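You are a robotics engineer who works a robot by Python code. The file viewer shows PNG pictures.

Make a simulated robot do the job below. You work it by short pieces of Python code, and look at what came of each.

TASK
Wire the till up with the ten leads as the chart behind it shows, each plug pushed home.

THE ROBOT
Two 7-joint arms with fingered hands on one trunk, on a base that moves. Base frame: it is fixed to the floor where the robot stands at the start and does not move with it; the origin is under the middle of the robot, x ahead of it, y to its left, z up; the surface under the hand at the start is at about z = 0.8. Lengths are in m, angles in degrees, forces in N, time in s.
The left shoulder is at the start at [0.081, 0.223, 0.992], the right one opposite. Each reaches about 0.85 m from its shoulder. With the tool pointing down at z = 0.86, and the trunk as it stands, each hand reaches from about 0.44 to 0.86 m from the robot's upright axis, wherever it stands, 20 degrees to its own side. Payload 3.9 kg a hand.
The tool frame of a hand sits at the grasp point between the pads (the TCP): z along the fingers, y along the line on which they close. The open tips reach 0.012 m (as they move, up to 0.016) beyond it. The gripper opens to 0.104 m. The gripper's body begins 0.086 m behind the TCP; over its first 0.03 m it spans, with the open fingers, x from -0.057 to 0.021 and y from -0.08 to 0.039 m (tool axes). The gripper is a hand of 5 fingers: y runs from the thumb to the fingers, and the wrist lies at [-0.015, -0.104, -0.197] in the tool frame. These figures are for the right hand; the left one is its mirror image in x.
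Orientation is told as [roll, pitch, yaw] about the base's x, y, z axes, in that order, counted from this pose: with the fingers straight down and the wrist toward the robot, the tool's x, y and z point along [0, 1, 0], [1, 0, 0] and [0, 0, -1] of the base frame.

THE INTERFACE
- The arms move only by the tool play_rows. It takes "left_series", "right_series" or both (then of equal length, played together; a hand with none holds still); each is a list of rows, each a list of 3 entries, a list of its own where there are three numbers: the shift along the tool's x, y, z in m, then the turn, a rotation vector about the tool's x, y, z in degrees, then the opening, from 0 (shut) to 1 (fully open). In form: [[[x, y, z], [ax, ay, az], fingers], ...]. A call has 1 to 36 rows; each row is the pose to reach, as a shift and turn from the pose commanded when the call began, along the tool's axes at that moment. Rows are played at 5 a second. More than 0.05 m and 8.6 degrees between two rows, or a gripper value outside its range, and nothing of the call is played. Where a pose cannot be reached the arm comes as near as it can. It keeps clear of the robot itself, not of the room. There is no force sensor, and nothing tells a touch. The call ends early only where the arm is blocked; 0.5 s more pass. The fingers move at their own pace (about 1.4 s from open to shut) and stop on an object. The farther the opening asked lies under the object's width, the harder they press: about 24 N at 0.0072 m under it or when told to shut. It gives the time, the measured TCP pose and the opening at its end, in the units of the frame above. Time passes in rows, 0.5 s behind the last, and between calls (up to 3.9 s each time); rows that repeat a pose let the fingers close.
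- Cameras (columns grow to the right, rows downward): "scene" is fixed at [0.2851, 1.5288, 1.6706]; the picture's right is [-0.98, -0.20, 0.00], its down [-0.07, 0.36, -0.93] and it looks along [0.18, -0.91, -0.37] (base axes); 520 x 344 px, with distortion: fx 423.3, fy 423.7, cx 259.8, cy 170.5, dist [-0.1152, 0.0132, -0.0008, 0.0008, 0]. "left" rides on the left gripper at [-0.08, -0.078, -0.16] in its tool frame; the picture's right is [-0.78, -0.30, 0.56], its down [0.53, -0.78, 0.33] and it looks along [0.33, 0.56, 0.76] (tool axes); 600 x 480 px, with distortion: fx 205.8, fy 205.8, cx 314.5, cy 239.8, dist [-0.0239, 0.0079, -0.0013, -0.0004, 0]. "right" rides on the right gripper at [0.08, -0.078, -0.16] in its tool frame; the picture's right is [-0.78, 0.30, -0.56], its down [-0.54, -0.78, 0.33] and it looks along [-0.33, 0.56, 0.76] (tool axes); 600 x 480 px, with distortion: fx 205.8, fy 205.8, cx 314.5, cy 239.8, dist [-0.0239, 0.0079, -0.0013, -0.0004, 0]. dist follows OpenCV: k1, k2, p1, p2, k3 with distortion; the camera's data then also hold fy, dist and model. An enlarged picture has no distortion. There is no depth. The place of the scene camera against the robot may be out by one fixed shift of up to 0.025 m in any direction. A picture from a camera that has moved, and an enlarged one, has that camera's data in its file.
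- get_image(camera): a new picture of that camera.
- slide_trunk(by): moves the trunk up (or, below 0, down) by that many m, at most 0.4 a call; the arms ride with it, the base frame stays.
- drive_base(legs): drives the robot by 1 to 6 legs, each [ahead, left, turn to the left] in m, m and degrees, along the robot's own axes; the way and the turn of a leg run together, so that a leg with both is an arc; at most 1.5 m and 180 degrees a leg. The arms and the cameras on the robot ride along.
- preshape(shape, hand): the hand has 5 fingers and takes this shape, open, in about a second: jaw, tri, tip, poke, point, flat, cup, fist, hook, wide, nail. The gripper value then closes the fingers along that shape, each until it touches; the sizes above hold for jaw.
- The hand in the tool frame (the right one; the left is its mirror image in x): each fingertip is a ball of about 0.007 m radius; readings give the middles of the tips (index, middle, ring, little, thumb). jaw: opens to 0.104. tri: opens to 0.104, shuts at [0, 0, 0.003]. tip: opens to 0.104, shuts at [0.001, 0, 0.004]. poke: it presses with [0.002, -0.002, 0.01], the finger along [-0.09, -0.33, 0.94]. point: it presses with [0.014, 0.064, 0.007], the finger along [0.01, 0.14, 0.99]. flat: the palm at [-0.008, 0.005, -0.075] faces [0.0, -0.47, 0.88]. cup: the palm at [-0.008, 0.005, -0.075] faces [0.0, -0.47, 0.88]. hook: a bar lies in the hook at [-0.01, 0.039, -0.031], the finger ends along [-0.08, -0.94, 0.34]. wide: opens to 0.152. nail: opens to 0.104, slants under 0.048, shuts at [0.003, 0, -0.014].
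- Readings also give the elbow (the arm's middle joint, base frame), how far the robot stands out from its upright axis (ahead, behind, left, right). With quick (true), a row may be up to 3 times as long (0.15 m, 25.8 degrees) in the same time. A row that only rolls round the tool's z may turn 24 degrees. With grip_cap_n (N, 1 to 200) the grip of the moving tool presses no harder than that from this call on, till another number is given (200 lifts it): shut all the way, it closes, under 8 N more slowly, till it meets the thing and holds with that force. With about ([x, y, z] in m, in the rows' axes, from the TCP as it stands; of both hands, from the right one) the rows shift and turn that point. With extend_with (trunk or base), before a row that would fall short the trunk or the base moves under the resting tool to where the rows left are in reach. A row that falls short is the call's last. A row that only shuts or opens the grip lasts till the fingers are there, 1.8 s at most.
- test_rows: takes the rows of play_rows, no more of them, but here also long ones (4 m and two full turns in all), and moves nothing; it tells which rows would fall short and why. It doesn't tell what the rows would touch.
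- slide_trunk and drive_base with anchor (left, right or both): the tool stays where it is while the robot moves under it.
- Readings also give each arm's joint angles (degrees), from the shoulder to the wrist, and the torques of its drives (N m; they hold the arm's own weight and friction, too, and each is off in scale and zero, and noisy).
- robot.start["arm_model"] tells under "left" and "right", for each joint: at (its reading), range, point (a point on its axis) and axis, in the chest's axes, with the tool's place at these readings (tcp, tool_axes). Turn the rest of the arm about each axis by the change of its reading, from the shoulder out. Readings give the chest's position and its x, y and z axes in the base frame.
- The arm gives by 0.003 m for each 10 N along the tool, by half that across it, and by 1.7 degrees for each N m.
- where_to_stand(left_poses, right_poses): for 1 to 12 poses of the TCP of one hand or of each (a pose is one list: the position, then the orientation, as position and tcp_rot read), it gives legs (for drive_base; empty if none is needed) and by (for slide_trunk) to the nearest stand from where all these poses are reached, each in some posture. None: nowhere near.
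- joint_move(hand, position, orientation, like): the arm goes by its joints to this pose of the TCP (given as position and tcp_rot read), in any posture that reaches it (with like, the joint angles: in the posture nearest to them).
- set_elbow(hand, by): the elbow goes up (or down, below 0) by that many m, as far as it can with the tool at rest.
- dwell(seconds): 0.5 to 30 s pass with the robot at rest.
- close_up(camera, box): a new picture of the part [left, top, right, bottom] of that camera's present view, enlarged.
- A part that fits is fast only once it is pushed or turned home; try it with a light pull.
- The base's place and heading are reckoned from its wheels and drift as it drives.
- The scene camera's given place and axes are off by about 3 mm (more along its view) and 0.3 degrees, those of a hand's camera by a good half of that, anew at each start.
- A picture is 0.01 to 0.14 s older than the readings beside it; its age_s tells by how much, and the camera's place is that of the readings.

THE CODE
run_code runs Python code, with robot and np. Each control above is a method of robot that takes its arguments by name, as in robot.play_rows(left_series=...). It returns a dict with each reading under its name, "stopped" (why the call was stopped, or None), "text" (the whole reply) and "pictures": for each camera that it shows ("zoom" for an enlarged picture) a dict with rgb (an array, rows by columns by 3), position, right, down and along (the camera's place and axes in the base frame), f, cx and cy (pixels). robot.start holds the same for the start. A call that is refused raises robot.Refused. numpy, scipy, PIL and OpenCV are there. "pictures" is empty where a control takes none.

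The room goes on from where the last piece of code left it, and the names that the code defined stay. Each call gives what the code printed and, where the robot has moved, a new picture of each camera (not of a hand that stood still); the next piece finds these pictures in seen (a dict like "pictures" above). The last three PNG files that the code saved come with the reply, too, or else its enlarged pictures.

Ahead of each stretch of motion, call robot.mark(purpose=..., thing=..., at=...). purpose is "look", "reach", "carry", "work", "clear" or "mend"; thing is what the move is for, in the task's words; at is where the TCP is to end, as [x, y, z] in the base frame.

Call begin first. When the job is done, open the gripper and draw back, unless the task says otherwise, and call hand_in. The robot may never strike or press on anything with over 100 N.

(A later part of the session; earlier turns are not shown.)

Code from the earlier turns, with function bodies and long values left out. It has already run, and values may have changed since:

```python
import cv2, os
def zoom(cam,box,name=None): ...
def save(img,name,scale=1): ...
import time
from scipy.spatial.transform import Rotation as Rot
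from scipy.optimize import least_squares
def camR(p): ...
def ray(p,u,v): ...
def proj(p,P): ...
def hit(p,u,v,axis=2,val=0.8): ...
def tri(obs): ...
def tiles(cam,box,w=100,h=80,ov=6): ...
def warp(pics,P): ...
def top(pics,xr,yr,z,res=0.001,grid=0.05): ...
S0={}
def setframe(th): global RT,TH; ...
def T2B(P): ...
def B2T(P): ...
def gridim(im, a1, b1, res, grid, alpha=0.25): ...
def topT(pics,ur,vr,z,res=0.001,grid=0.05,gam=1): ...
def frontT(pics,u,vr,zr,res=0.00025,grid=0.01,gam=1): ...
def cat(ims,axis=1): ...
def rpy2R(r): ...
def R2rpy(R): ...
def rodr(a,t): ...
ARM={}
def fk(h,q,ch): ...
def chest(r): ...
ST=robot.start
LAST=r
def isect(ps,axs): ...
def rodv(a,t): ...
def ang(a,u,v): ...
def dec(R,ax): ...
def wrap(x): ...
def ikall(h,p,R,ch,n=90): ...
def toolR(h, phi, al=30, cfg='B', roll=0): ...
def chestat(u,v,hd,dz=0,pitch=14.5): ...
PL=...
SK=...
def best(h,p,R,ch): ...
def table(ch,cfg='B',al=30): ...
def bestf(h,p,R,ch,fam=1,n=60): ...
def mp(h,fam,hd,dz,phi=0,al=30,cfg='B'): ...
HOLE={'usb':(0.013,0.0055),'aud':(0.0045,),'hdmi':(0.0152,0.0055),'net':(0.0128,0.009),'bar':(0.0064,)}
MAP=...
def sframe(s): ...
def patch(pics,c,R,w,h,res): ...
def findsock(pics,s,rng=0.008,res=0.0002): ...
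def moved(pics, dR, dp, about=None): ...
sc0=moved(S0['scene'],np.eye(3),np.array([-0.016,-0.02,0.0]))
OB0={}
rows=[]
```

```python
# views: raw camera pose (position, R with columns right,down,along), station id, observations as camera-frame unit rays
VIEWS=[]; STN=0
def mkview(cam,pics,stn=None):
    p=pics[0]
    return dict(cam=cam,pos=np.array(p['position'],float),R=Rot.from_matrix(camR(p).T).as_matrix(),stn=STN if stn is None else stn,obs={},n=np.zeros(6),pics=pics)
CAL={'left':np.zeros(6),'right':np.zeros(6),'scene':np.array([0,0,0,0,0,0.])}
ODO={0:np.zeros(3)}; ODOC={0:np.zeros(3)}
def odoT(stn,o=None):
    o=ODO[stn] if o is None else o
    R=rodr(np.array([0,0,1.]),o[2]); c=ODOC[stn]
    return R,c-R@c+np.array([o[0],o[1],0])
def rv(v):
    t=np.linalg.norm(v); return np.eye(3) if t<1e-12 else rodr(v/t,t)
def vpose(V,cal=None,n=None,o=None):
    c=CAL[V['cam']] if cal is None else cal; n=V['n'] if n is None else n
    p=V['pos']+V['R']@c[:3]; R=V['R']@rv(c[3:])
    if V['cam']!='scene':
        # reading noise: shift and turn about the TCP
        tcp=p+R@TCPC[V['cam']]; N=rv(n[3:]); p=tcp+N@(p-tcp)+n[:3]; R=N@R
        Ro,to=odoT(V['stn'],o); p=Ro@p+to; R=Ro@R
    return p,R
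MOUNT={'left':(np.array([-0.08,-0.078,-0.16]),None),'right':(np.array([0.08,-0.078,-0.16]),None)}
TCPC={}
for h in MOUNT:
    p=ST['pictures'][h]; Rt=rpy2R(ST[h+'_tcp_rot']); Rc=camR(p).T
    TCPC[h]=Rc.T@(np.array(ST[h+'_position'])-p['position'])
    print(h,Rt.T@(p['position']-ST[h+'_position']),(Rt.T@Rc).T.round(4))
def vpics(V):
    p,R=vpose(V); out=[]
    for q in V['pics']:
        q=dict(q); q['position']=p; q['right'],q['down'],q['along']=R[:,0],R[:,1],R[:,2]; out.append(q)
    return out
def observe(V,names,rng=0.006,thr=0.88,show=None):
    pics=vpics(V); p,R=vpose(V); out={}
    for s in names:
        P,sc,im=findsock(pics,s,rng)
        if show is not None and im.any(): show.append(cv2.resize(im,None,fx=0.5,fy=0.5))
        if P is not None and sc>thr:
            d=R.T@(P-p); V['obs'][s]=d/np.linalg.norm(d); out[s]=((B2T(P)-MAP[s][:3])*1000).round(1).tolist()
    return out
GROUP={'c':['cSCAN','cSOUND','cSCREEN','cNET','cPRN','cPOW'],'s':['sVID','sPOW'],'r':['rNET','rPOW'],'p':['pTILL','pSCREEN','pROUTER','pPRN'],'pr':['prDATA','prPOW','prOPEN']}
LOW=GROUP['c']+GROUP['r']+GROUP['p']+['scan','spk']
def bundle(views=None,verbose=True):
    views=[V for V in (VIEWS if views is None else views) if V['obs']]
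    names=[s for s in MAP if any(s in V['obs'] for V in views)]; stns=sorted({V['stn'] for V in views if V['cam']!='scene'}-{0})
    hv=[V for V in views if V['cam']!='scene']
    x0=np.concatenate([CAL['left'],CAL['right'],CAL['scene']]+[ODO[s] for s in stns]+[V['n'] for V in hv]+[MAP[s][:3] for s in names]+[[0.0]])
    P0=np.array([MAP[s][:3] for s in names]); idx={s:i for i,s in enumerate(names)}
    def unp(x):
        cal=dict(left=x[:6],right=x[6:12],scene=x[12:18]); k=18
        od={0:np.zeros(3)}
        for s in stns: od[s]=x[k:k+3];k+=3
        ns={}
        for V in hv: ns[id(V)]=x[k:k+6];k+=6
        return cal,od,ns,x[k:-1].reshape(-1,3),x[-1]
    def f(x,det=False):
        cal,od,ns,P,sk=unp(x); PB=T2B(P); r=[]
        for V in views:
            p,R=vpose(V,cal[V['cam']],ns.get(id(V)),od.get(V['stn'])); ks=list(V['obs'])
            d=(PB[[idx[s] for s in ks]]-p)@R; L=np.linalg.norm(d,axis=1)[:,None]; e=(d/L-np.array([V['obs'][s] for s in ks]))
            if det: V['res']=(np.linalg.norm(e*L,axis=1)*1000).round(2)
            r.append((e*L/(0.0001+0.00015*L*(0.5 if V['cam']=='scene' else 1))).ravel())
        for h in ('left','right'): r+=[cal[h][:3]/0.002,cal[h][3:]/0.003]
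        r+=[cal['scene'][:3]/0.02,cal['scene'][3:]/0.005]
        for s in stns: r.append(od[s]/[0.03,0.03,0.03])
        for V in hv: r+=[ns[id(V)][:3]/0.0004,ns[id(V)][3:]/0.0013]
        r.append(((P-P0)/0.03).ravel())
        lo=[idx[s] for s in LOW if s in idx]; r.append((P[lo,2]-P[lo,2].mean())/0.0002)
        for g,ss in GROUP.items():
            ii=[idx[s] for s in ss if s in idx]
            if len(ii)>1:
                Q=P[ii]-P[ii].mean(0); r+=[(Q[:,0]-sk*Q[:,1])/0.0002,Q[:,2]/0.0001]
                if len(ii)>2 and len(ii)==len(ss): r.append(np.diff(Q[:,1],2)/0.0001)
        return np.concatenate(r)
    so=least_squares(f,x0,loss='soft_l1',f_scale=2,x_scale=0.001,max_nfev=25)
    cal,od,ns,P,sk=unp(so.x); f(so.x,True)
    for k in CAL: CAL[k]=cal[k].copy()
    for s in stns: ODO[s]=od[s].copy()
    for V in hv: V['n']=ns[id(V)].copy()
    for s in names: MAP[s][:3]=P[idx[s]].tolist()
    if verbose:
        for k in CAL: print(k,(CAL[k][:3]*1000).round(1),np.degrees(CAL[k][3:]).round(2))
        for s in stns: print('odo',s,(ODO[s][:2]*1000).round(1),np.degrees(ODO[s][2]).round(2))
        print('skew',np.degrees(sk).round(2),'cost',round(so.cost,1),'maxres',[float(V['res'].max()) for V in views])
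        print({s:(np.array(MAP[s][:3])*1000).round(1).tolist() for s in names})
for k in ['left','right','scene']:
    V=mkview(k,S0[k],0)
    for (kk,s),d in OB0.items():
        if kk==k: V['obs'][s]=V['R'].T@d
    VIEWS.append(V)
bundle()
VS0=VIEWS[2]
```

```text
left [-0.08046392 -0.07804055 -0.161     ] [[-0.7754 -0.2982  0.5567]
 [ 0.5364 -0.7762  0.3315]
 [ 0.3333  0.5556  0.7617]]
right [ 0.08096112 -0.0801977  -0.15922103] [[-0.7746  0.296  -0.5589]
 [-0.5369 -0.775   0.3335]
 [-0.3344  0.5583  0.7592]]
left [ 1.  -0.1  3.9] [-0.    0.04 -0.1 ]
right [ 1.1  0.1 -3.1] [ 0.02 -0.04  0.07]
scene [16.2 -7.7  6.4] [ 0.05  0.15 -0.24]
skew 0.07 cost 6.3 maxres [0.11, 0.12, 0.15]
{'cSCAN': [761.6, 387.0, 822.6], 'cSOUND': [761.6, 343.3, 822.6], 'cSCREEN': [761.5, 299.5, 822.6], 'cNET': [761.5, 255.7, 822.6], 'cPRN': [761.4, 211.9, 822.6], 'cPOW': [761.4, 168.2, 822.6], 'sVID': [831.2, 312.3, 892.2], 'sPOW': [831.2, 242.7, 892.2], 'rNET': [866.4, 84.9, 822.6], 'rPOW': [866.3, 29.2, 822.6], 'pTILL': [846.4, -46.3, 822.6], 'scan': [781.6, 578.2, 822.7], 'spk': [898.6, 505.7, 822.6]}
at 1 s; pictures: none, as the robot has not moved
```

```python
def look(cam,pts,pad=0.02,stn=None,base=None,maxn=12):
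    """6x tiles covering the given base-frame points"""
    p=base if base is not None else robot.get_image(camera=cam)['pictures'][cam]
    V=mkview(cam,[p],stn); q=vpics(V)[0]
    W,H=(520,344) if cam=='scene' else (600,480); w,h=W/6,H/6
    pts=np.atleast_2d(pts); uv=proj(q,pts); rad=pad*p['f']/np.linalg.norm(pts-q['position'],axis=1)
    ok=np.isfinite(uv).all(1)&(uv[:,0]>0)&(uv[:,0]<W)&(uv[:,1]>0)&(uv[:,1]<H)
    todo=[(a,np.minimum(r,h/2-1)) for a,r in zip(uv[ok],rad[ok])]; pics=[]
    while todo and len(pics)<maxn:
        a,r=todo.pop(0); lo=a-r;hi=a+r; rest=[]
        for b,rb in todo:
            l2=np.minimum(lo,b-rb);h2=np.maximum(hi,b+rb)
            if h2[0]-l2[0]<w and h2[1]-l2[1]<h: lo,hi=l2,h2
            else: rest.append((b,rb))
        todo=rest; c=(lo+hi)/2; x0=int(np.clip(round(c[0]-w/2),0,W-np.ceil(w))); y0=int(np.clip(round(c[1]-h/2),0,H-np.ceil(h)))
        pics.append(zoom(cam,[x0,y0,x0+int(np.ceil(w)),y0+int(np.ceil(h))]))
    V['pics']=pics+[p]
    return V
def SP(names): return np.array([sframe(s)[0] for s in names])
for h in ['left','right']:
    V=look(h,SP(GROUP['c']+['rPOW']),0.02); Rt=rpy2R(LAST[h+'_tcp_rot'])
    print(h,len(V['pics']),V['pos']-S0[h][0]['position'],V['pics'][0]['position']-V['pics'][-1]['position'],Rt.T@(V['pos']-LAST[h+'_position']),np.degrees(Rot.from_matrix(V['R']@camR(S0[h][0])).as_rotvec()))
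    print(observe(V,GROUP['c']+['rPOW']))
ps=vpics(VS0)
save(cat([frontT(ps,0.8464,[-0.26,-0.0],[0.79,0.88],res=0.0003,gam=0.7),frontT(ps,0.79,[-0.45,-0.19],[0.87,1.03],res=0.0003,gam=0.7)],0),'a.png')
save(cat([topT(ps,[0.68,1.0],[-0.55,0.0],0.802,res=0.0006,gam=0.6,grid=0.02),topT(ps,[0.68,1.0],[-0.55,0.0],0.892,res=0.0006,gam=0.6,grid=0.02)],0),'b.png')
```

```text
left 4 [0.0002 0.001  0.0006] [0. 0. 0.] [-0.08024636 -0.07793968 -0.16166019] [-0.13414154  0.0873418   0.02676916]
{'cSCAN': [0.0, -0.2, 0.1], 'cSOUND': [0.0, -0.3, 0.2], 'cSCREEN': [0.0, -0.3, 0.3], 'cNET': [0.0, -0.5, 0.3], 'cPRN': [0.0, -0.6, 0.5], 'cPOW': [0.0, -0.5, 0.6], 'rPOW': [0.0, -0.6, 0.8]}
right 3 [0.0006 0.     0.0007] [0. 0. 0.] [ 0.08018276 -0.07979892 -0.15996261] [ 0.05666312  0.11176428 -0.02721778]
{'cSCAN': [0.0, -0.1, 0.4], 'cSOUND': [0.0, -0.1, 0.3], 'cSCREEN': [0.0, -0.0, 0.3], 'cNET': [0.0, -0.1, 0.1], 'cPRN': [0.0, -0.1, 0.1], 'cPOW': [0.0, -0.1, -0.0], 'rPOW': [0.0, -0.3, -0.4]}
at 1 s; pictures: a.png, b.png
```

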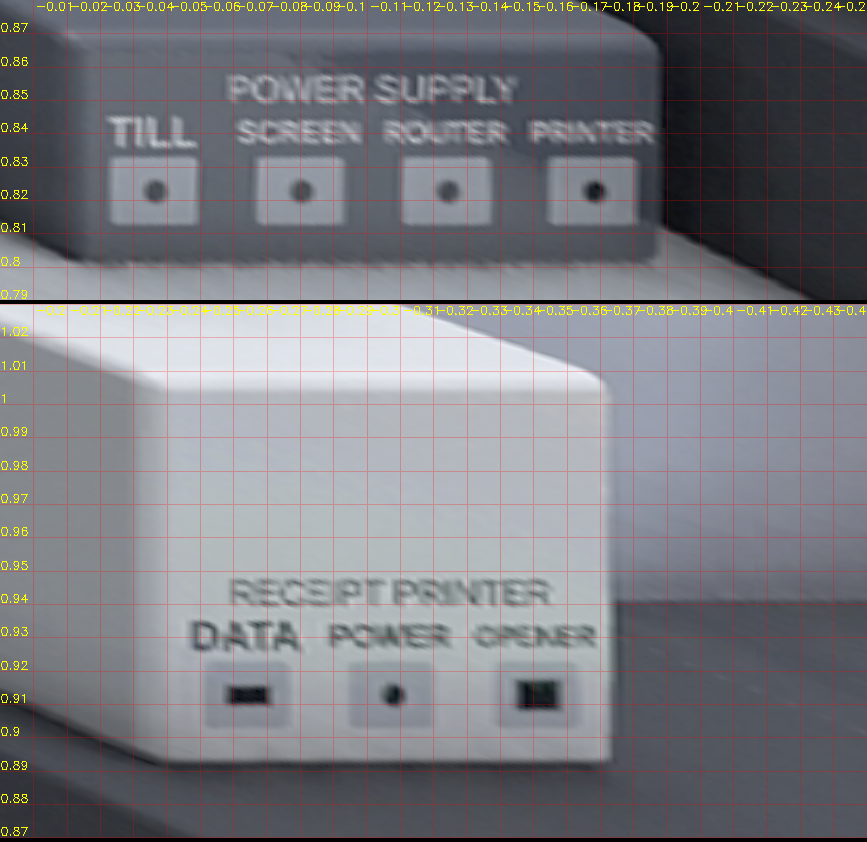

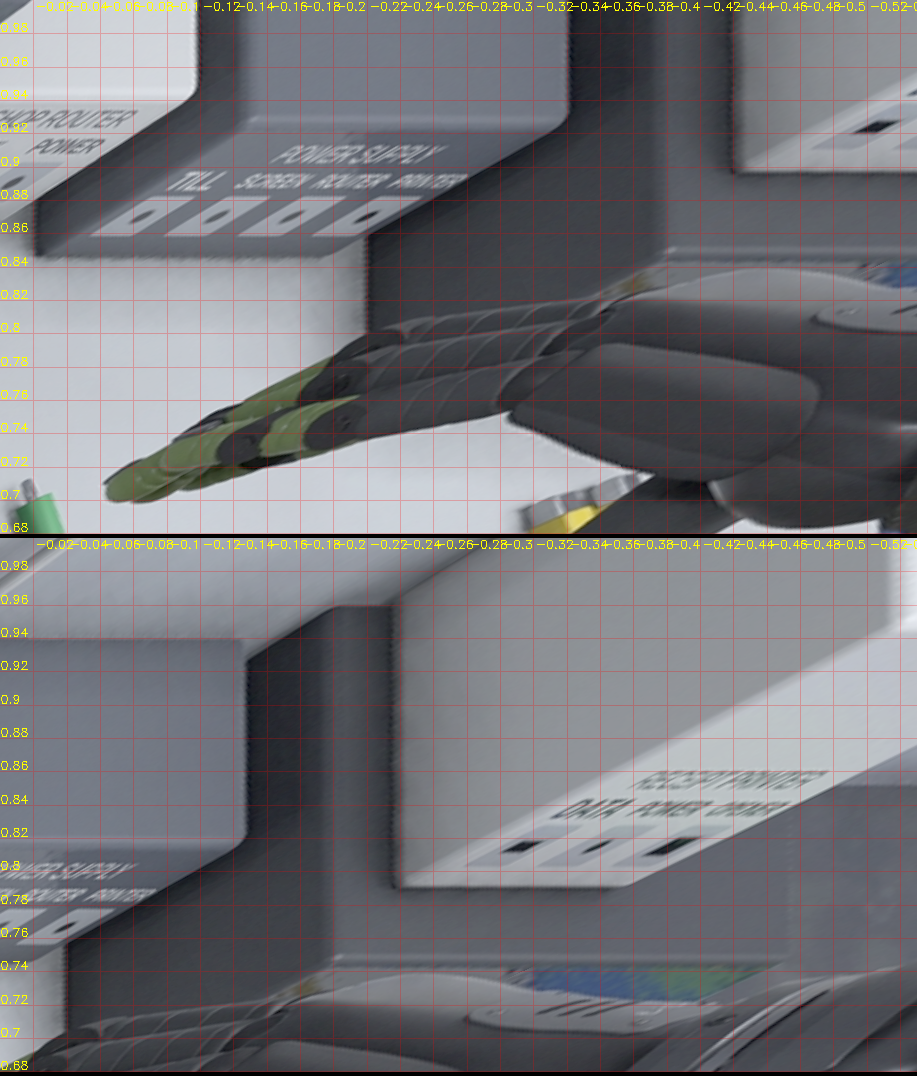

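```python
MAP.update({'pSCREEN':[0.8464,-0.090,0.8226,0,'bar'],'pROUTER':[0.8464,-0.134,0.8226,0,'bar'],'pPRN':[0.8464,-0.178,0.8226,0,'bar'],'prDATA':[0.801,-0.284,0.903,0,'usb'],'prPOW':[0.801,-0.328,0.903,0,'bar'],'prOPEN':[0.801,-0.372,0.903,0,'net']})
print(observe(VS0,GROUP['p']+GROUP['pr']))
ZT=0.8026
def mkbox(u0,u1,v0,v1,z0,z1,yaw=0,about=None):
    c=np.array([(u0+u1)/2,(v0+v1)/2,(z0+z1)/2]); R=Rot.from_euler('z',yaw,degrees=True).as_matrix()
    if about is not None: a=np.array([about[0],about[1],0]); c=R@(c-a)+a
    return c,R,np.array([u1-u0,v1-v0,z1-z0])/2
BOX={'comp':mkbox(0.7615,0.96,0.141,0.414,ZT,0.8726),'stand':mkbox(0.831,0.93,0.21,0.345,0.8726,0.94),'mon':mkbox(0.87,0.89,0.15,0.405,0.96,1.14),
'router':mkbox(0.866,0.95,0.0,0.114,ZT,0.865),'ant1':mkbox(0.935,0.945,0.09,0.10,0.865,0.97),'ant2':mkbox(0.935,0.945,0.014,0.024,0.865,0.97),'psu':mkbox(0.846,0.97,-0.197,-0.022,ZT,0.87),'cash':mkbox(0.757,0.97,-0.47,-0.22,ZT,0.883),
'printer':mkbox(0.801,0.97,-0.395,-0.258,0.883,1.0),'scanner':mkbox(0.7816,0.868,0.540,0.616,ZT,0.93,-13.5,(0.7816,0.578)),'speaker':mkbox(0.8986,0.965,0.471,0.541,ZT,0.892),'panel':mkbox(0.975,1.0,-0.53,0.66,ZT,1.5),'table':mkbox(0.325,1.0,-0.53,0.655,0.74,ZT)}
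def line3(im,p,A,B,col,sc=1,n=8):
    uv=proj(p,np.linspace(A,B,n))
    if np.isfinite(uv).all() and np.abs(uv).max()<5000: cv2.polylines(im,[np.round(((uv+0.5)*sc-0.5)*16).astype(np.int32)],False,col,1,cv2.LINE_AA,4)
def drawboxes(p,sc=2,gam=0.7):
    im=cv2.resize((255*(p['rgb']/255.)**gam).astype(np.uint8),None,fx=sc,fy=sc,interpolation=cv2.INTER_CUBIC)
    for c,R,e in BOX.values():
        C=[T2B(c+R@(e*np.array([i,j,k]))) for i in(-1,1) for j in(-1,1) for k in(-1,1)]
        for i in range(8):
            for b in (1,2,4):
                if not i&b: line3(im,p,C[i],C[i|b],(255,255,0),sc)
    return im
a=zoom('scene',[105,125,290,280]); save(drawboxes(vpics(mkview('scene',[a]))[0],2.5),'a.png')
a=zoom('right',[110,0,390,224]); save(drawboxes(vpics(mkview('right',[a]))[0],2),'b.png')
a=zoom('left',[260,0,540,224]); save(drawboxes(vpics(mkview('left',[a]))[0],2),'c.png')
```

```text
{'pTILL': [0.0, -0.2, -0.0], 'pSCREEN': [0.0, -0.4, 0.0], 'pROUTER': [0.0, -0.3, -0.0], 'pPRN': [0.0, -0.4, -0.0], 'prDATA': [0.0, -1.8, 0.5], 'prPOW': [0.0, -2.0, 0.5], 'prOPEN': [0.0, -1.8, 0.6]}
at 1 s; pictures: a.png, b.png, c.png
```

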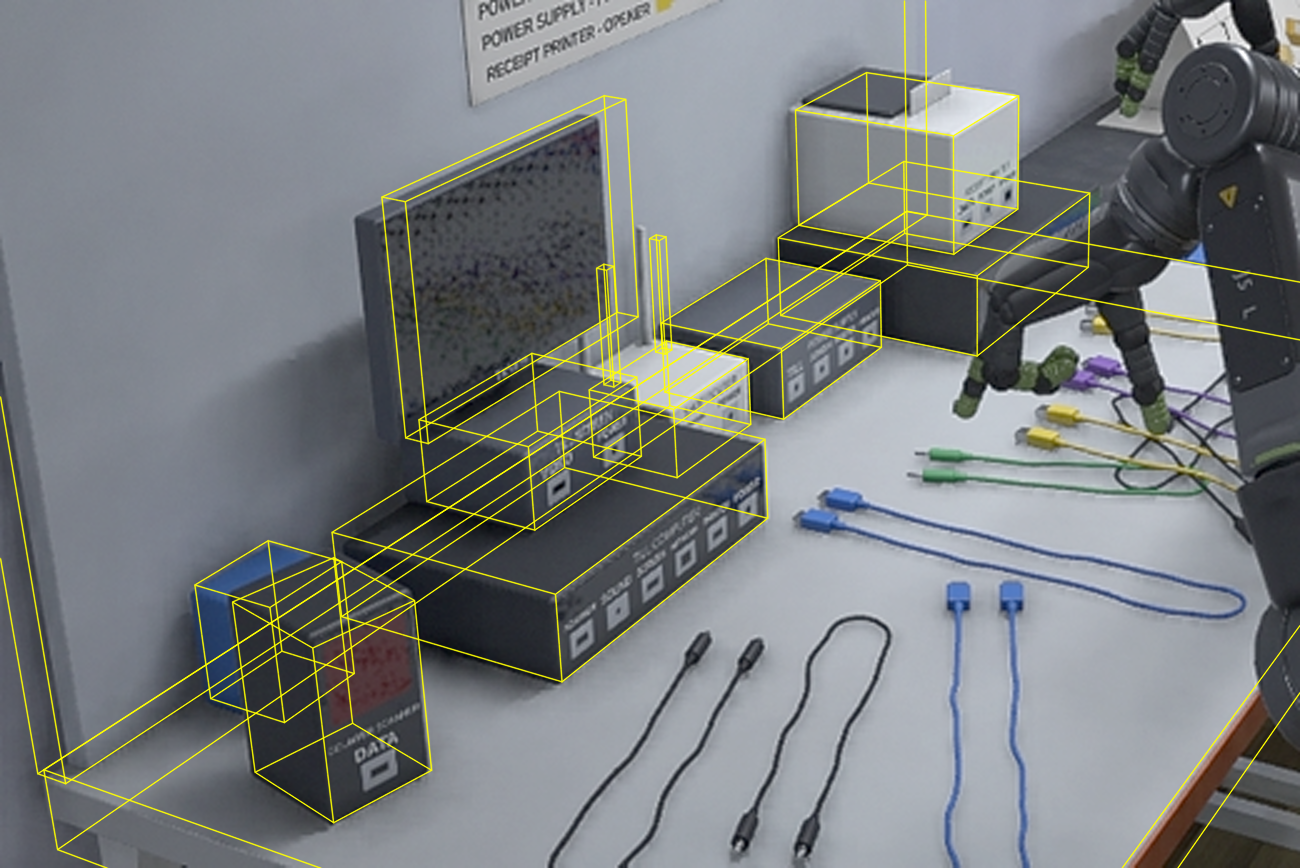

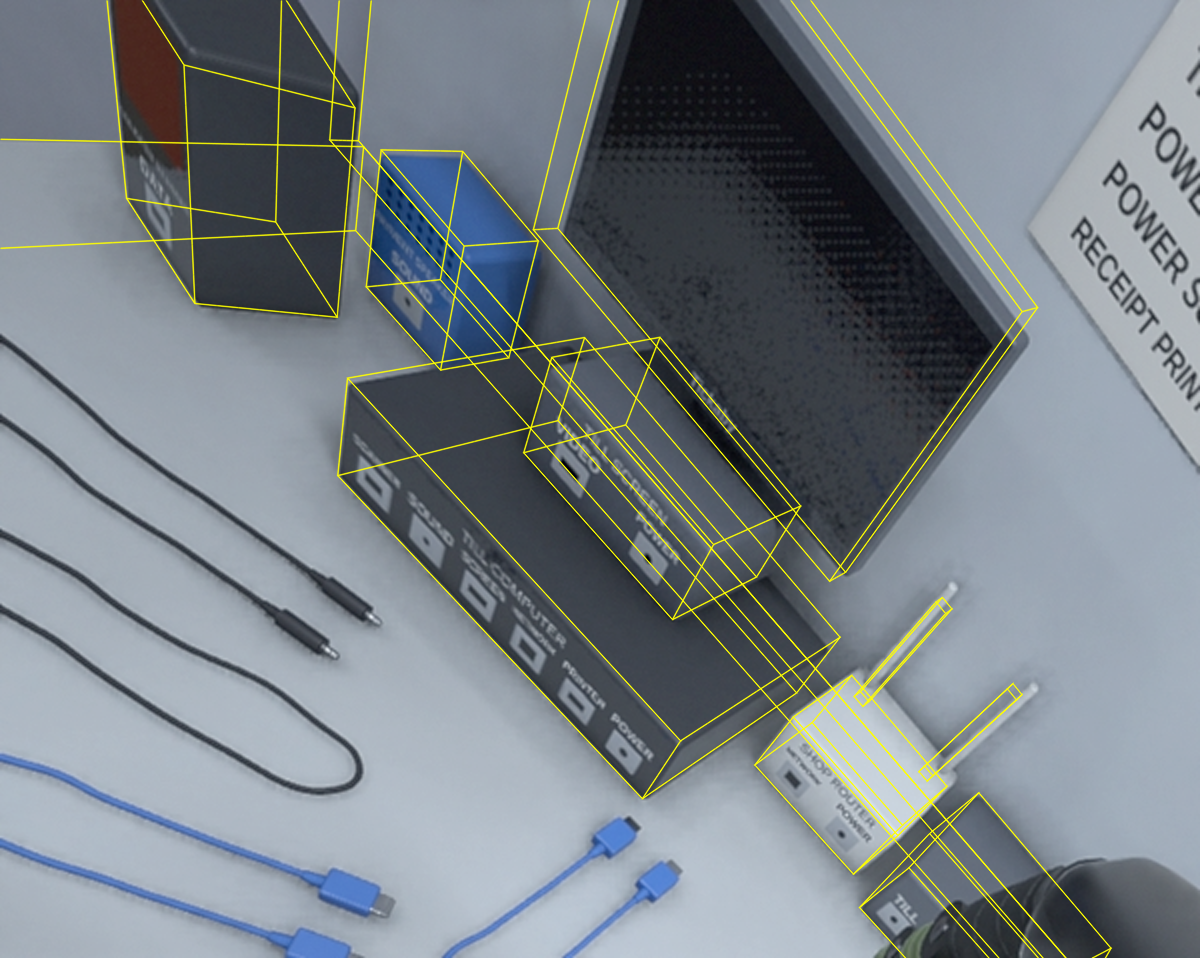

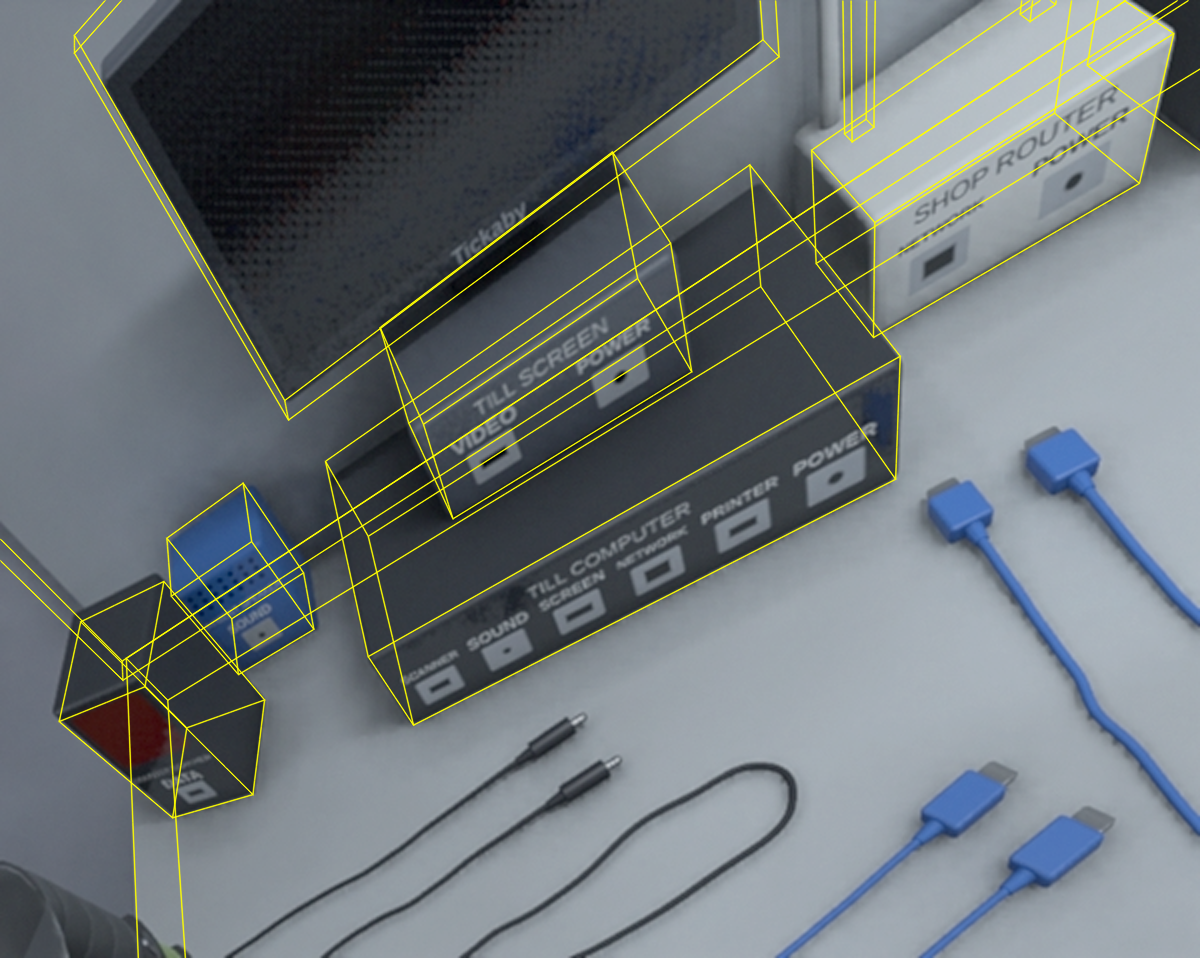

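```python
BOX['mon']=mkbox(0.89,0.915,0.147,0.408,0.95,1.13); BOX['scanner']=mkbox(0.7816,0.868,0.540,0.616,ZT,0.936,-13.5,(0.7816,0.578))
BOX['ant1']=mkbox(0.945,0.96,0.09,0.11,0.865,0.98);BOX['ant2']=mkbox(0.945,0.96,0.005,0.024,0.865,0.98);BOX['cash']=mkbox(0.757,0.97,-0.49,-0.22,ZT,0.883)
def handmodel(h,gap=0.015):
    g=gap/2+0.007; e=g-0.0145
    ch={'index':[(0.001,g,0.004,0.007),(0.003,0.026+e*0.6,-0.018,0.0085),(0.006,0.035+e*0.2,-0.043,0.0095),(0.008,0.026,-0.088,0.012)],
    'thumb':[(0,-g,0.003,0.007),(0,-0.025-e*0.65,-0.025,0.0095),(0,-0.035-e*0.3,-0.058,0.013),(0.003,-0.038,-0.095,0.018)],
    'mid':[(-0.009,0.028,-0.09,0.012),(-0.01,0.032,-0.04,0.009),(-0.01,0.008,-0.026,0.008),(-0.009,-0.004,-0.043,0.007)],
    'ring':[(-0.028,0.025,-0.087,0.012),(-0.027,0.028,-0.043,0.009),(-0.025,0.003,-0.032,0.008),(-0.025,-0.008,-0.051,0.007)],
    'lit':[(-0.047,0.02,-0.082,0.011),(-0.043,0.022,-0.043,0.009),(-0.04,0,-0.036,0.008),(-0.0375,-0.008,-0.056,0.007)],
    'palm1':[(0.008,0.02,-0.095,0.016),(0.0,-0.04,-0.125,0.024)],'palm2':[(-0.042,0.012,-0.09,0.016),(-0.033,-0.04,-0.12,0.024)],
    'wrist':[(-0.015,-0.06,-0.138,0.038),(-0.015,-0.104,-0.197,0.062)],'cam':[(0.03,-0.085,-0.17,0.02),(0.087,-0.089,-0.175,0.034)]}
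    S=[];N=[]
    for n,c in ch.items():
        c=np.array(c)
        for a,b in zip(c[:-1],c[1:]):
            k=max(2,int(np.linalg.norm((b-a)[:3])/(0.6*min(a[3],b[3])))+1)
            for s in np.linspace(a,b,k): S.append(s);N.append(n)
    S=np.array(S)
    if h=='left': S[:,0]*=-1
    return S,N
def sdbox(P,b):
    q=np.abs((P-b[0])@b[1])-b[2]; return np.linalg.norm(np.maximum(q,0),axis=1)+np.minimum(q.max(1),0)
def clear(h,p,R,gap=0.015,skip=(),extra={}):
    S,N=handmodel(h,gap); P=B2T(p+S[:,:3]@R.T); out=[]
    for n,b in {**BOX,**extra}.items():
        if n in skip: continue
        d=sdbox(P,b)-S[:,3]; i=d.argmin(); out.append((round(float(d[i])*1000,1),n,N[i]))
    return sorted(out)
def inspose(h,s,al=30,roll=0,back=0.018,cfg='B'):
    c,Rs=sframe(s); R=toolR(h,MAP[s][3],al,cfg,roll)
    return c-Rs[:,0]*back-R[:,2]*0.0035,R
for s in MAP:
    if s in('cSOUND','cSCREEN','cNET','cPRN','pSCREEN','pROUTER'): continue
    print(s,[clear(h,*inspose(h,s))[:2] for h in('left','right')])
for h in('left','right'):
  for roll in (-45,-30,-15,15,30,45,60):
    print(h,roll,clear(h,*inspose(h,'spk',30,roll),0.01)[:2],'| pPRN',clear(h,*inspose(h,'pPRN',30,roll),0.012)[:1])
```

```text
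cSCAN [[(9.7, 'comp', 'index'), (13.1, 'table', 'index')], [(9.7, 'comp', 'index'), (13.1, 'table', 'index')]]
cPOW [[(10.0, 'comp', 'index'), (13.1, 'table', 'index')], [(10.0, 'comp', 'index'), (13.1, 'table', 'index')]]
sVID [[(9.7, 'stand', 'index'), (12.7, 'comp', 'index')], [(9.7, 'stand', 'index'), (12.7, 'comp', 'index')]]
sPOW [[(9.7, 'stand', 'index'), (12.6, 'comp', 'index')], [(9.7, 'stand', 'index'), (12.6, 'comp', 'index')]]
rNET [[(9.5, 'router', 'index'), (11.6, 'comp', 'index')], [(8.4, 'comp', 'thumb'), (9.5, 'router', 'index')]]
rPOW [[(9.6, 'router', 'index'), (13.1, 'table', 'index')], [(9.6, 'router', 'index'), (13.1, 'psu', 'index')]]
pTILL [[(9.5, 'psu', 'index'), (13.1, 'table', 'index')], [(9.5, 'psu', 'index'), (13.1, 'table', 'index')]]
scan [[(10.0, 'scanner', 'index'), (13.1, 'table', 'index')], [(10.0, 'scanner', 'index'), (13.1, 'table', 'index')]]
spk [[(-22.4, 'scanner', 'mid'), (-9.1, 'mon', 'cam')], [(-36.4, 'scanner', 'wrist'), (9.9, 'speaker', 'index')]]
pPRN [[(-18.0, 'printer', 'cam'), (-7.9, 'cash', 'thumb')], [(-2.5, 'cash', 'index'), (9.5, 'psu', 'index')]]
prDATA [[(9.9, 'printer', 'index'), (13.1, 'cash', 'index')], [(9.9, 'printer', 'index'), (13.1, 'cash', 'index')]]
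prPOW [[(9.9, 'printer', 'index'), (13.1, 'cash', 'index')], [(9.9, 'printer', 'index'), (13.1, 'cash', 'index')]]
prOPEN [[(9.9, 'printer', 'index'), (13.1, 'cash', 'index')], [(9.9, 'printer', 'index'), (13.1, 'cash', 'index')]]
left -45 [(-52.7, 'scanner', 'palm1'), (4.5, 'table', 'index')] | pPRN [(3.9, 'table', 'index')]
left -30 [(-49.2, 'scanner', 'mid'), (7.0, 'table', 'index')] | pPRN [(6.6, 'table', 'index')]
left -15 [(-38.2, 'scanner', 'palm1'), (9.9, 'speaker', 'index')] | pPRN [(9.4, 'cash', 'thumb')]
left 15 [(-14.6, 'scanner', 'mid'), (-10.6, 'mon', 'cam')] | pPRN [(-43.1, 'printer', 'cam')]
left 30 [(-30.6, 'stand', 'cam'), (-20.1, 'comp', 'wrist')] | pPRN [(-47.5, 'printer', 'cam')]
left 45 [(-67.8, 'comp', 'wrist'), (-61.1, 'stand', 'cam')] | pPRN [(-48.2, 'cash', 'thumb')]
left 60 [(-69.6, 'comp', 'wrist'), (-49.0, 'table', 'wrist')] | pPRN [(-72.4, 'cash', 'cam')]
right -45 [(-51.0, 'scanner', 'palm1'), (4.8, 'table', 'thumb')] | pPRN [(1.9, 'table', 'wrist')]
right -30 [(-52.9, 'scanner', 'palm1'), (7.3, 'table', 'thumb')] | pPRN [(6.9, 'table', 'thumb')]
right -15 [(-50.5, 'scanner', 'thumb'), (9.9, 'speaker', 'index')] | pPRN [(9.5, 'psu', 'index')]
right 15 [(-24.7, 'scanner', 'wrist'), (9.9, 'speaker', 'index')] | pPRN [(-14.5, 'cash', 'mid')]
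right 30 [(-1.5, 'scanner', 'thumb'), (7.0, 'table', 'index')] | pPRN [(-27.7, 'cash', 'mid')]
right 45 [(-2.9, 'mon', 'cam'), (-1.6, 'comp', 'palm1')] | pPRN [(-39.9, 'cash', 'index')]
right 60 [(-11.6, 'comp', 'palm1'), (-10.6, 'mon', 'cam')] | pPRN [(-46.9, 'cash', 'index')]
at 1 s; pictures: none, as the robot has not moved
```

```python
res=[]
for h in('left','right'):
  for cfg in 'AB':
    rr=[]
    for al in range(0,61,5):
      for roll in range(-90,91,5):
        c=[clear(h,*inspose(h,'spk',al,roll,b,cfg),0.01)[0] for b in (0.018,0.036)]
        m=min(c); rr.append((m[0],al,roll,m[1],m[2]))
    print(h,cfg,sorted(rr)[::-1][:6])
```

```text
left A [(0.5, 50, 45, 'scanner', 'thumb'), (0.5, 45, 45, 'comp', 'lit'), (0.2, 55, 45, 'scanner', 'thumb'), (-0.0, 35, 40, 'speaker', 'lit'), (-0.1, 40, 40, 'scanner', 'thumb'), (-0.4, 45, 40, 'scanner', 'thumb')]
left B [(-11.1, 30, 20, 'scanner', 'mid'), (-11.4, 35, 20, 'scanner', 'mid'), (-14.6, 35, 15, 'scanner', 'mid'), (-14.6, 30, 15, 'scanner', 'mid'), (-14.8, 40, 15, 'scanner', 'mid'), (-15.4, 30, 25, 'stand', 'cam')]
right A [(-10.0, 35, 25, 'stand', 'wrist'), (-10.3, 40, 25, 'scanner', 'index'), (-13.0, 35, 20, 'scanner', 'index'), (-13.2, 40, 20, 'scanner', 'index'), (-13.7, 45, 20, 'scanner', 'index'), (-14.2, 50, 20, 'scanner', 'index')]
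right B [(1.5, 15, 40, 'scanner', 'thumb'), (1.3, 35, 45, 'comp', 'palm1'), (1.2, 20, 40, 'scanner', 'thumb'), (1.1, 40, 45, 'scanner', 'thumb'), (1.0, 25, 40, 'scanner', 'thumb'), (0.9, 10, 35, 'scanner', 'thumb')]
at 1 s; pictures: none, as the robot has not moved
```

```python
def pickpose(h,u,v,phi,al=30,z=None):
    R=toolR(h,phi,al); return T2B([u,v,(ZT+0.0073) if z is None else z])-R[:,2]*0.0035,R
PS1=[pickpose('left',*a) for a in [(0.717,0.13,0),(0.717,0.09,0),(0.70,0.338,-76),(0.66,0.328,-76),(0.567,0.188,-64)]]+[inspose('left',s) for s in ['cSCAN','scan','cPOW','pTILL','cPRN']]
def score(h,ps,ch,fam):
    o=[]
    for p,R in ps:
        b,d=bestf(h,p,R,ch,fam,40)
        o.append(-1 if b is None else min(b[2],144-b[0][3],(0.625-d)*1000))
        if o[-1]<0: break
    return o
t0=time.time()
for fam in(1,-1):
  for dz in (0,0.12):
    rr=[]
    for u in (0.0,0.05,0.1,0.15):
      for v in (-0.25,-0.2,-0.15,-0.1,-0.05,0):
        for hd in (-30,-15,0,15):
            o=score('left',PS1,chestat(u,v,hd,dz),fam)
            if min(o)>0: rr.append((round(min(o)),u,v,hd,[round(x) for x in o]))
    print(fam,dz,time.time()-t0)
    for x in sorted(rr)[::-1][:4]: print('  ',x)
```

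```text
1 0 1.2302587032318115
   (10, 0.05, -0.1, -15, [20, 19, 13, 24, 10, 28, 19, 22, 23, 22])
   (9, 0.0, -0.05, -30, [16, 14, 26, 24, 9, 41, 22, 18, 22, 18])
   (8, 0.15, -0.2, -15, [12, 12, 30, 27, 9, 39, 8, 13, 18, 27])
   (8, 0.1, -0.1, 0, [23, 22, 19, 23, 8, 32, 34, 25, 15, 24])
1 0.12 2.473047971725464
   (10, 0.1, -0.1, 0, [25, 24, 11, 17, 14, 25, 21, 28, 10, 29])
   (10, 0.0, -0.05, -30, [22, 20, 42, 40, 14, 25, 10, 25, 20, 27])
   (9, 0.15, -0.15, -15, [16, 14, 42, 38, 9, 25, 36, 20, 20, 19])
   (9, 0.05, -0.1, -30, [21, 19, 40, 35, 14, 35, 9, 25, 25, 23])
-1 0 3.573507785797119
   (7, 0.0, -0.05, -30, [10, 7, 39, 32, 9, 38, 22, 15, 21, 18])
   (6, 0.1, -0.15, -15, [7, 6, 45, 38, 8, 41, 18, 16, 12, 19])
   (6, 0.05, -0.1, -15, [8, 6, 60, 46, 10, 33, 19, 16, 19, 19])
   (5, 0.15, -0.2, -15, [9, 5, 38, 31, 9, 44, 8, 13, 5, 17])
-1 0.12 4.790963172912598
   (7, 0.1, -0.1, 0, [10, 7, 65, 54, 14, 36, 21, 15, 10, 17])
   (7, 0.05, -0.1, -15, [10, 8, 69, 58, 16, 38, 7, 16, 20, 21])
   (7, 0.0, -0.05, -30, [10, 7, 29, 36, 16, 39, 10, 16, 20, 19])
   (5, 0.1, -0.15, -15, [10, 7, 55, 29, 14, 42, 5, 16, 12, 22])
at 1 s; pictures: none, as the robot has not moved
```

```python
robot.mark(purpose='reach',thing='plug of the blue scanner lead',at=[0.477,0.289,1.208])
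r=robot.slide_trunk(by=0.12); LAST=r; print(r['text'])
```

```text
t: 3.0
left_position: [0.4781, 0.2886, 1.2077]
left_tcp_rot: [0.0, 0.3, 0.0]
left_finger_gap: 0.1037
left_shape: tip
left_fingertips: [[-0.0012, 0.0576, 0.0023], [0.0088, -0.0039, -0.0471], [0.0244, -0.0069, -0.055], [0.0364, -0.0078, -0.0617], [0.0, -0.0604, 0.0023]]
left_joint angles: [102.2, 47.5, -43.2, 97.0, 72.1, -115.2, 37.4]
left_joint torques: [13.25, -1.24, 5.66, -0.77, -0.36, 0.52, 0.03]
left_elbow: [0.2598, 0.4546, 1.172]
right_position: [0.4408, -0.1528, 1.2618]
right_tcp_rot: [-0.2, 0.3, 0.0]
right_finger_gap: 0.1035
right_shape: jaw
right_fingertips: [[0.0062, 0.0587, 0.0025], [-0.0114, 0.0594, 0.004], [-0.0276, 0.0593, -0.0003], [-0.0435, 0.0565, -0.0188], [-0.0001, -0.0595, 0.0022]]
right_joint angles: [123.9, 34.5, -63.3, 95.1, -94.6, 112.8, -121.9]
right_joint torques: [14.1, -1.06, 4.89, -0.33, -0.51, -0.12, 0.14]
right_elbow: [0.2728, -0.3945, 1.2721]
trunk travel left (down, up): [-0.245, 0.146]
robot x, y, heading: [0.0026, -0.0018, -0.1]
stands out: [0.545, 0.396, 0.536, 0.471]
chest position: [-0.0036, 0.0011, 1.129]
chest axes: [[0.9966, -0.0001, -0.0824], [0.0, 1.0, -0.0006], [0.0824, 0.0006, 0.9966]]
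at 3 s; pictures: scene, right, left
```

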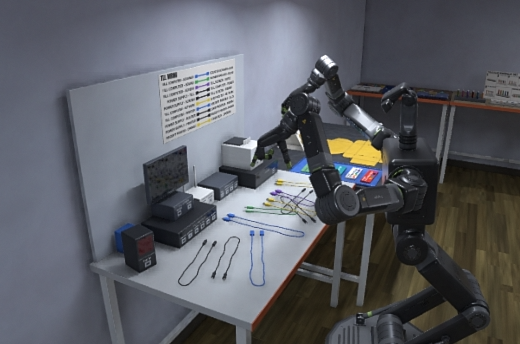

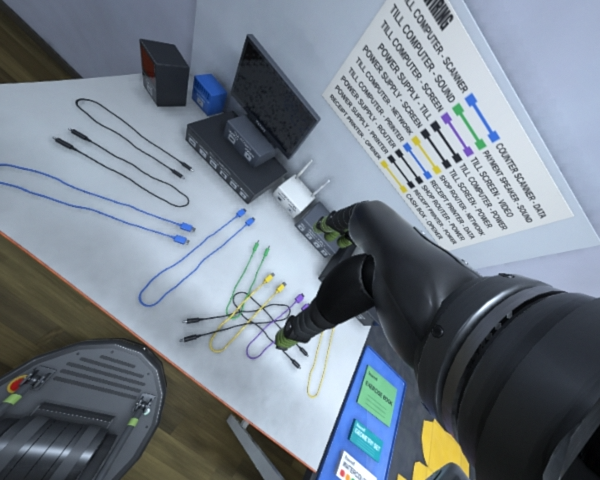

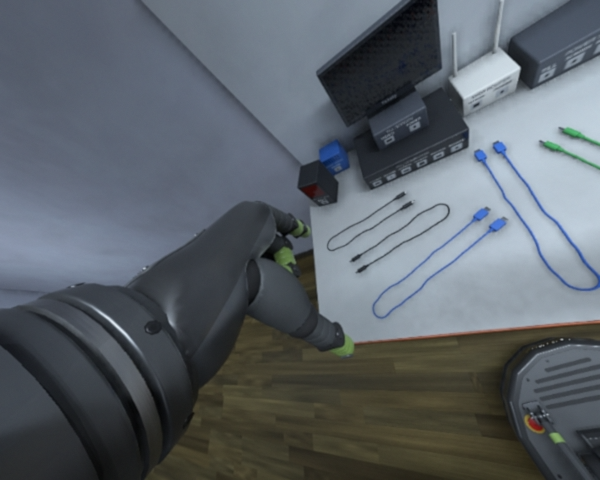

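```python
names=list(MAP)
for h in('left','right'):
    V=look(h,SP(names),0.02,base=seen[h]); print(h,observe(V,names)); VIEWS.append(V)
V=look('scene',np.vstack([SP(names),T2B([[0.757,v,0.82] for v in(-0.27,-0.35,-0.43)])]),0.025,base=seen['scene']); VS1=V
save(frontT(vpics(V),0.757,[-0.50,-0.2],[0.79,0.9],res=0.0003,gam=0.6),'a.png')
S1t=tiles('scene',[235,170,345,235],w=86,h=57,ov=4); S1r=tiles('right',[170,230,350,410])
save(cat([topT(vpics(mkview('right',S1r)),[0.35,0.76],[-0.45,0.06],0.807,res=0.0007),topT(vpics(mkview('scene',S1t)),[0.35,0.76],[-0.45,0.06],0.807,res=0.0007)]),'b.png')
def chestat(u,v,hd,dz=0):
    Rb=RT@Rot.from_euler('z',hd,degrees=True).as_matrix()
    return T2B([u,v,0])+Rb@np.array([-0.006,0.003,1.129+dz]),Rb@Rot.from_euler('y',4.73,degrees=True).as_matrix()
for fam in(1,-1):
    rr=[]
    for u in np.arange(0.0,0.21,0.025):
      for v in np.arange(-0.25,0.05,0.025):
        for hd in (-30,-20,-10,0,15):
            o=score('left',PS1,chestat(u,v,hd),fam)
            if min(o)>0: rr.append((round(min(o)),round(float(u),3),round(float(v),3),hd,[round(x) for x in o]))
    print(fam)
    for x in sorted(rr)[::-1][:5]: print('  ',x)
```

```text
left {'cSCAN': [0.0, -0.1, 1.7], 'cSOUND': [0.0, -0.1, 1.7], 'cSCREEN': [0.0, 0.1, 1.7], 'cNET': [0.0, 0.1, 1.7], 'cPRN': [0.0, 0.1, 1.8], 'cPOW': [0.0, 0.2, 1.8], 'sVID': [0.0, 0.1, 1.5], 'sPOW': [0.0, 0.1, 1.6], 'rNET': [0.0, 0.2, 1.6], 'rPOW': [0.0, 0.3, 1.6], 'pTILL': [0.0, 0.4, 1.6], 'scan': [-0.2, -0.7, 2.0], 'spk': [0.0, -0.4, 1.7], 'pSCREEN': [0.0, 0.3, 1.6]}
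right {'cSCAN': [0.0, 0.0, 2.6], 'cSOUND': [0.0, 0.1, 2.7], 'cSCREEN': [-0.0, 0.2, 2.8], 'cNET': [0.0, 0.2, 2.8], 'cPRN': [0.0, 0.3, 2.9], 'cPOW': [0.0, 0.3, 3.0], 'sVID': [0.0, 0.3, 2.5], 'sPOW': [0.0, 0.4, 2.5], 'rNET': [0.0, 0.5, 2.8], 'rPOW': [0.0, 0.7, 3.1], 'pTILL': [0.0, 0.8, 3.3], 'scan': [-0.1, -0.5, 2.6], 'spk': [0.0, -0.1, 2.4], 'pSCREEN': [0.0, 0.9, 3.3], 'pROUTER': [0.0, 1.3, 3.3], 'pPRN': [0.0, 1.6, 3.3]}
1
   (14, 0.175, -0.175, -30, [18, 16, 37, 34, 14, 22, 16, 20, 21, 22])
   (14, 0.075, -0.1, -30, [21, 20, 42, 38, 14, 30, 14, 26, 28, 26])
   (13, 0.175, -0.175, -20, [21, 19, 43, 37, 13, 24, 16, 21, 23, 17])
   (12, 0.2, -0.175, -10, [19, 17, 39, 43, 12, 18, 21, 25, 22, 21])
   (12, 0.15, -0.15, -20, [21, 19, 44, 40, 12, 24, 20, 24, 24, 20])
-1
   (8, 0.125, -0.125, -10, [11, 9, 68, 49, 16, 40, 8, 16, 19, 21])
   (7, 0.15, -0.15, -10, [10, 7, 59, 25, 15, 42, 8, 15, 16, 21])
   (7, 0.075, -0.075, -20, [9, 7, 51, 44, 15, 37, 21, 15, 9, 18])
   (7, 0.05, -0.075, -30, [11, 7, 23, 37, 15, 32, 13, 15, 25, 19])
   (6, 0.2, -0.125, -10, [6, 8, 30, 36, 6, 36, 59, 9, 7, 12])
at 3 s; pictures: a.png, b.png
```

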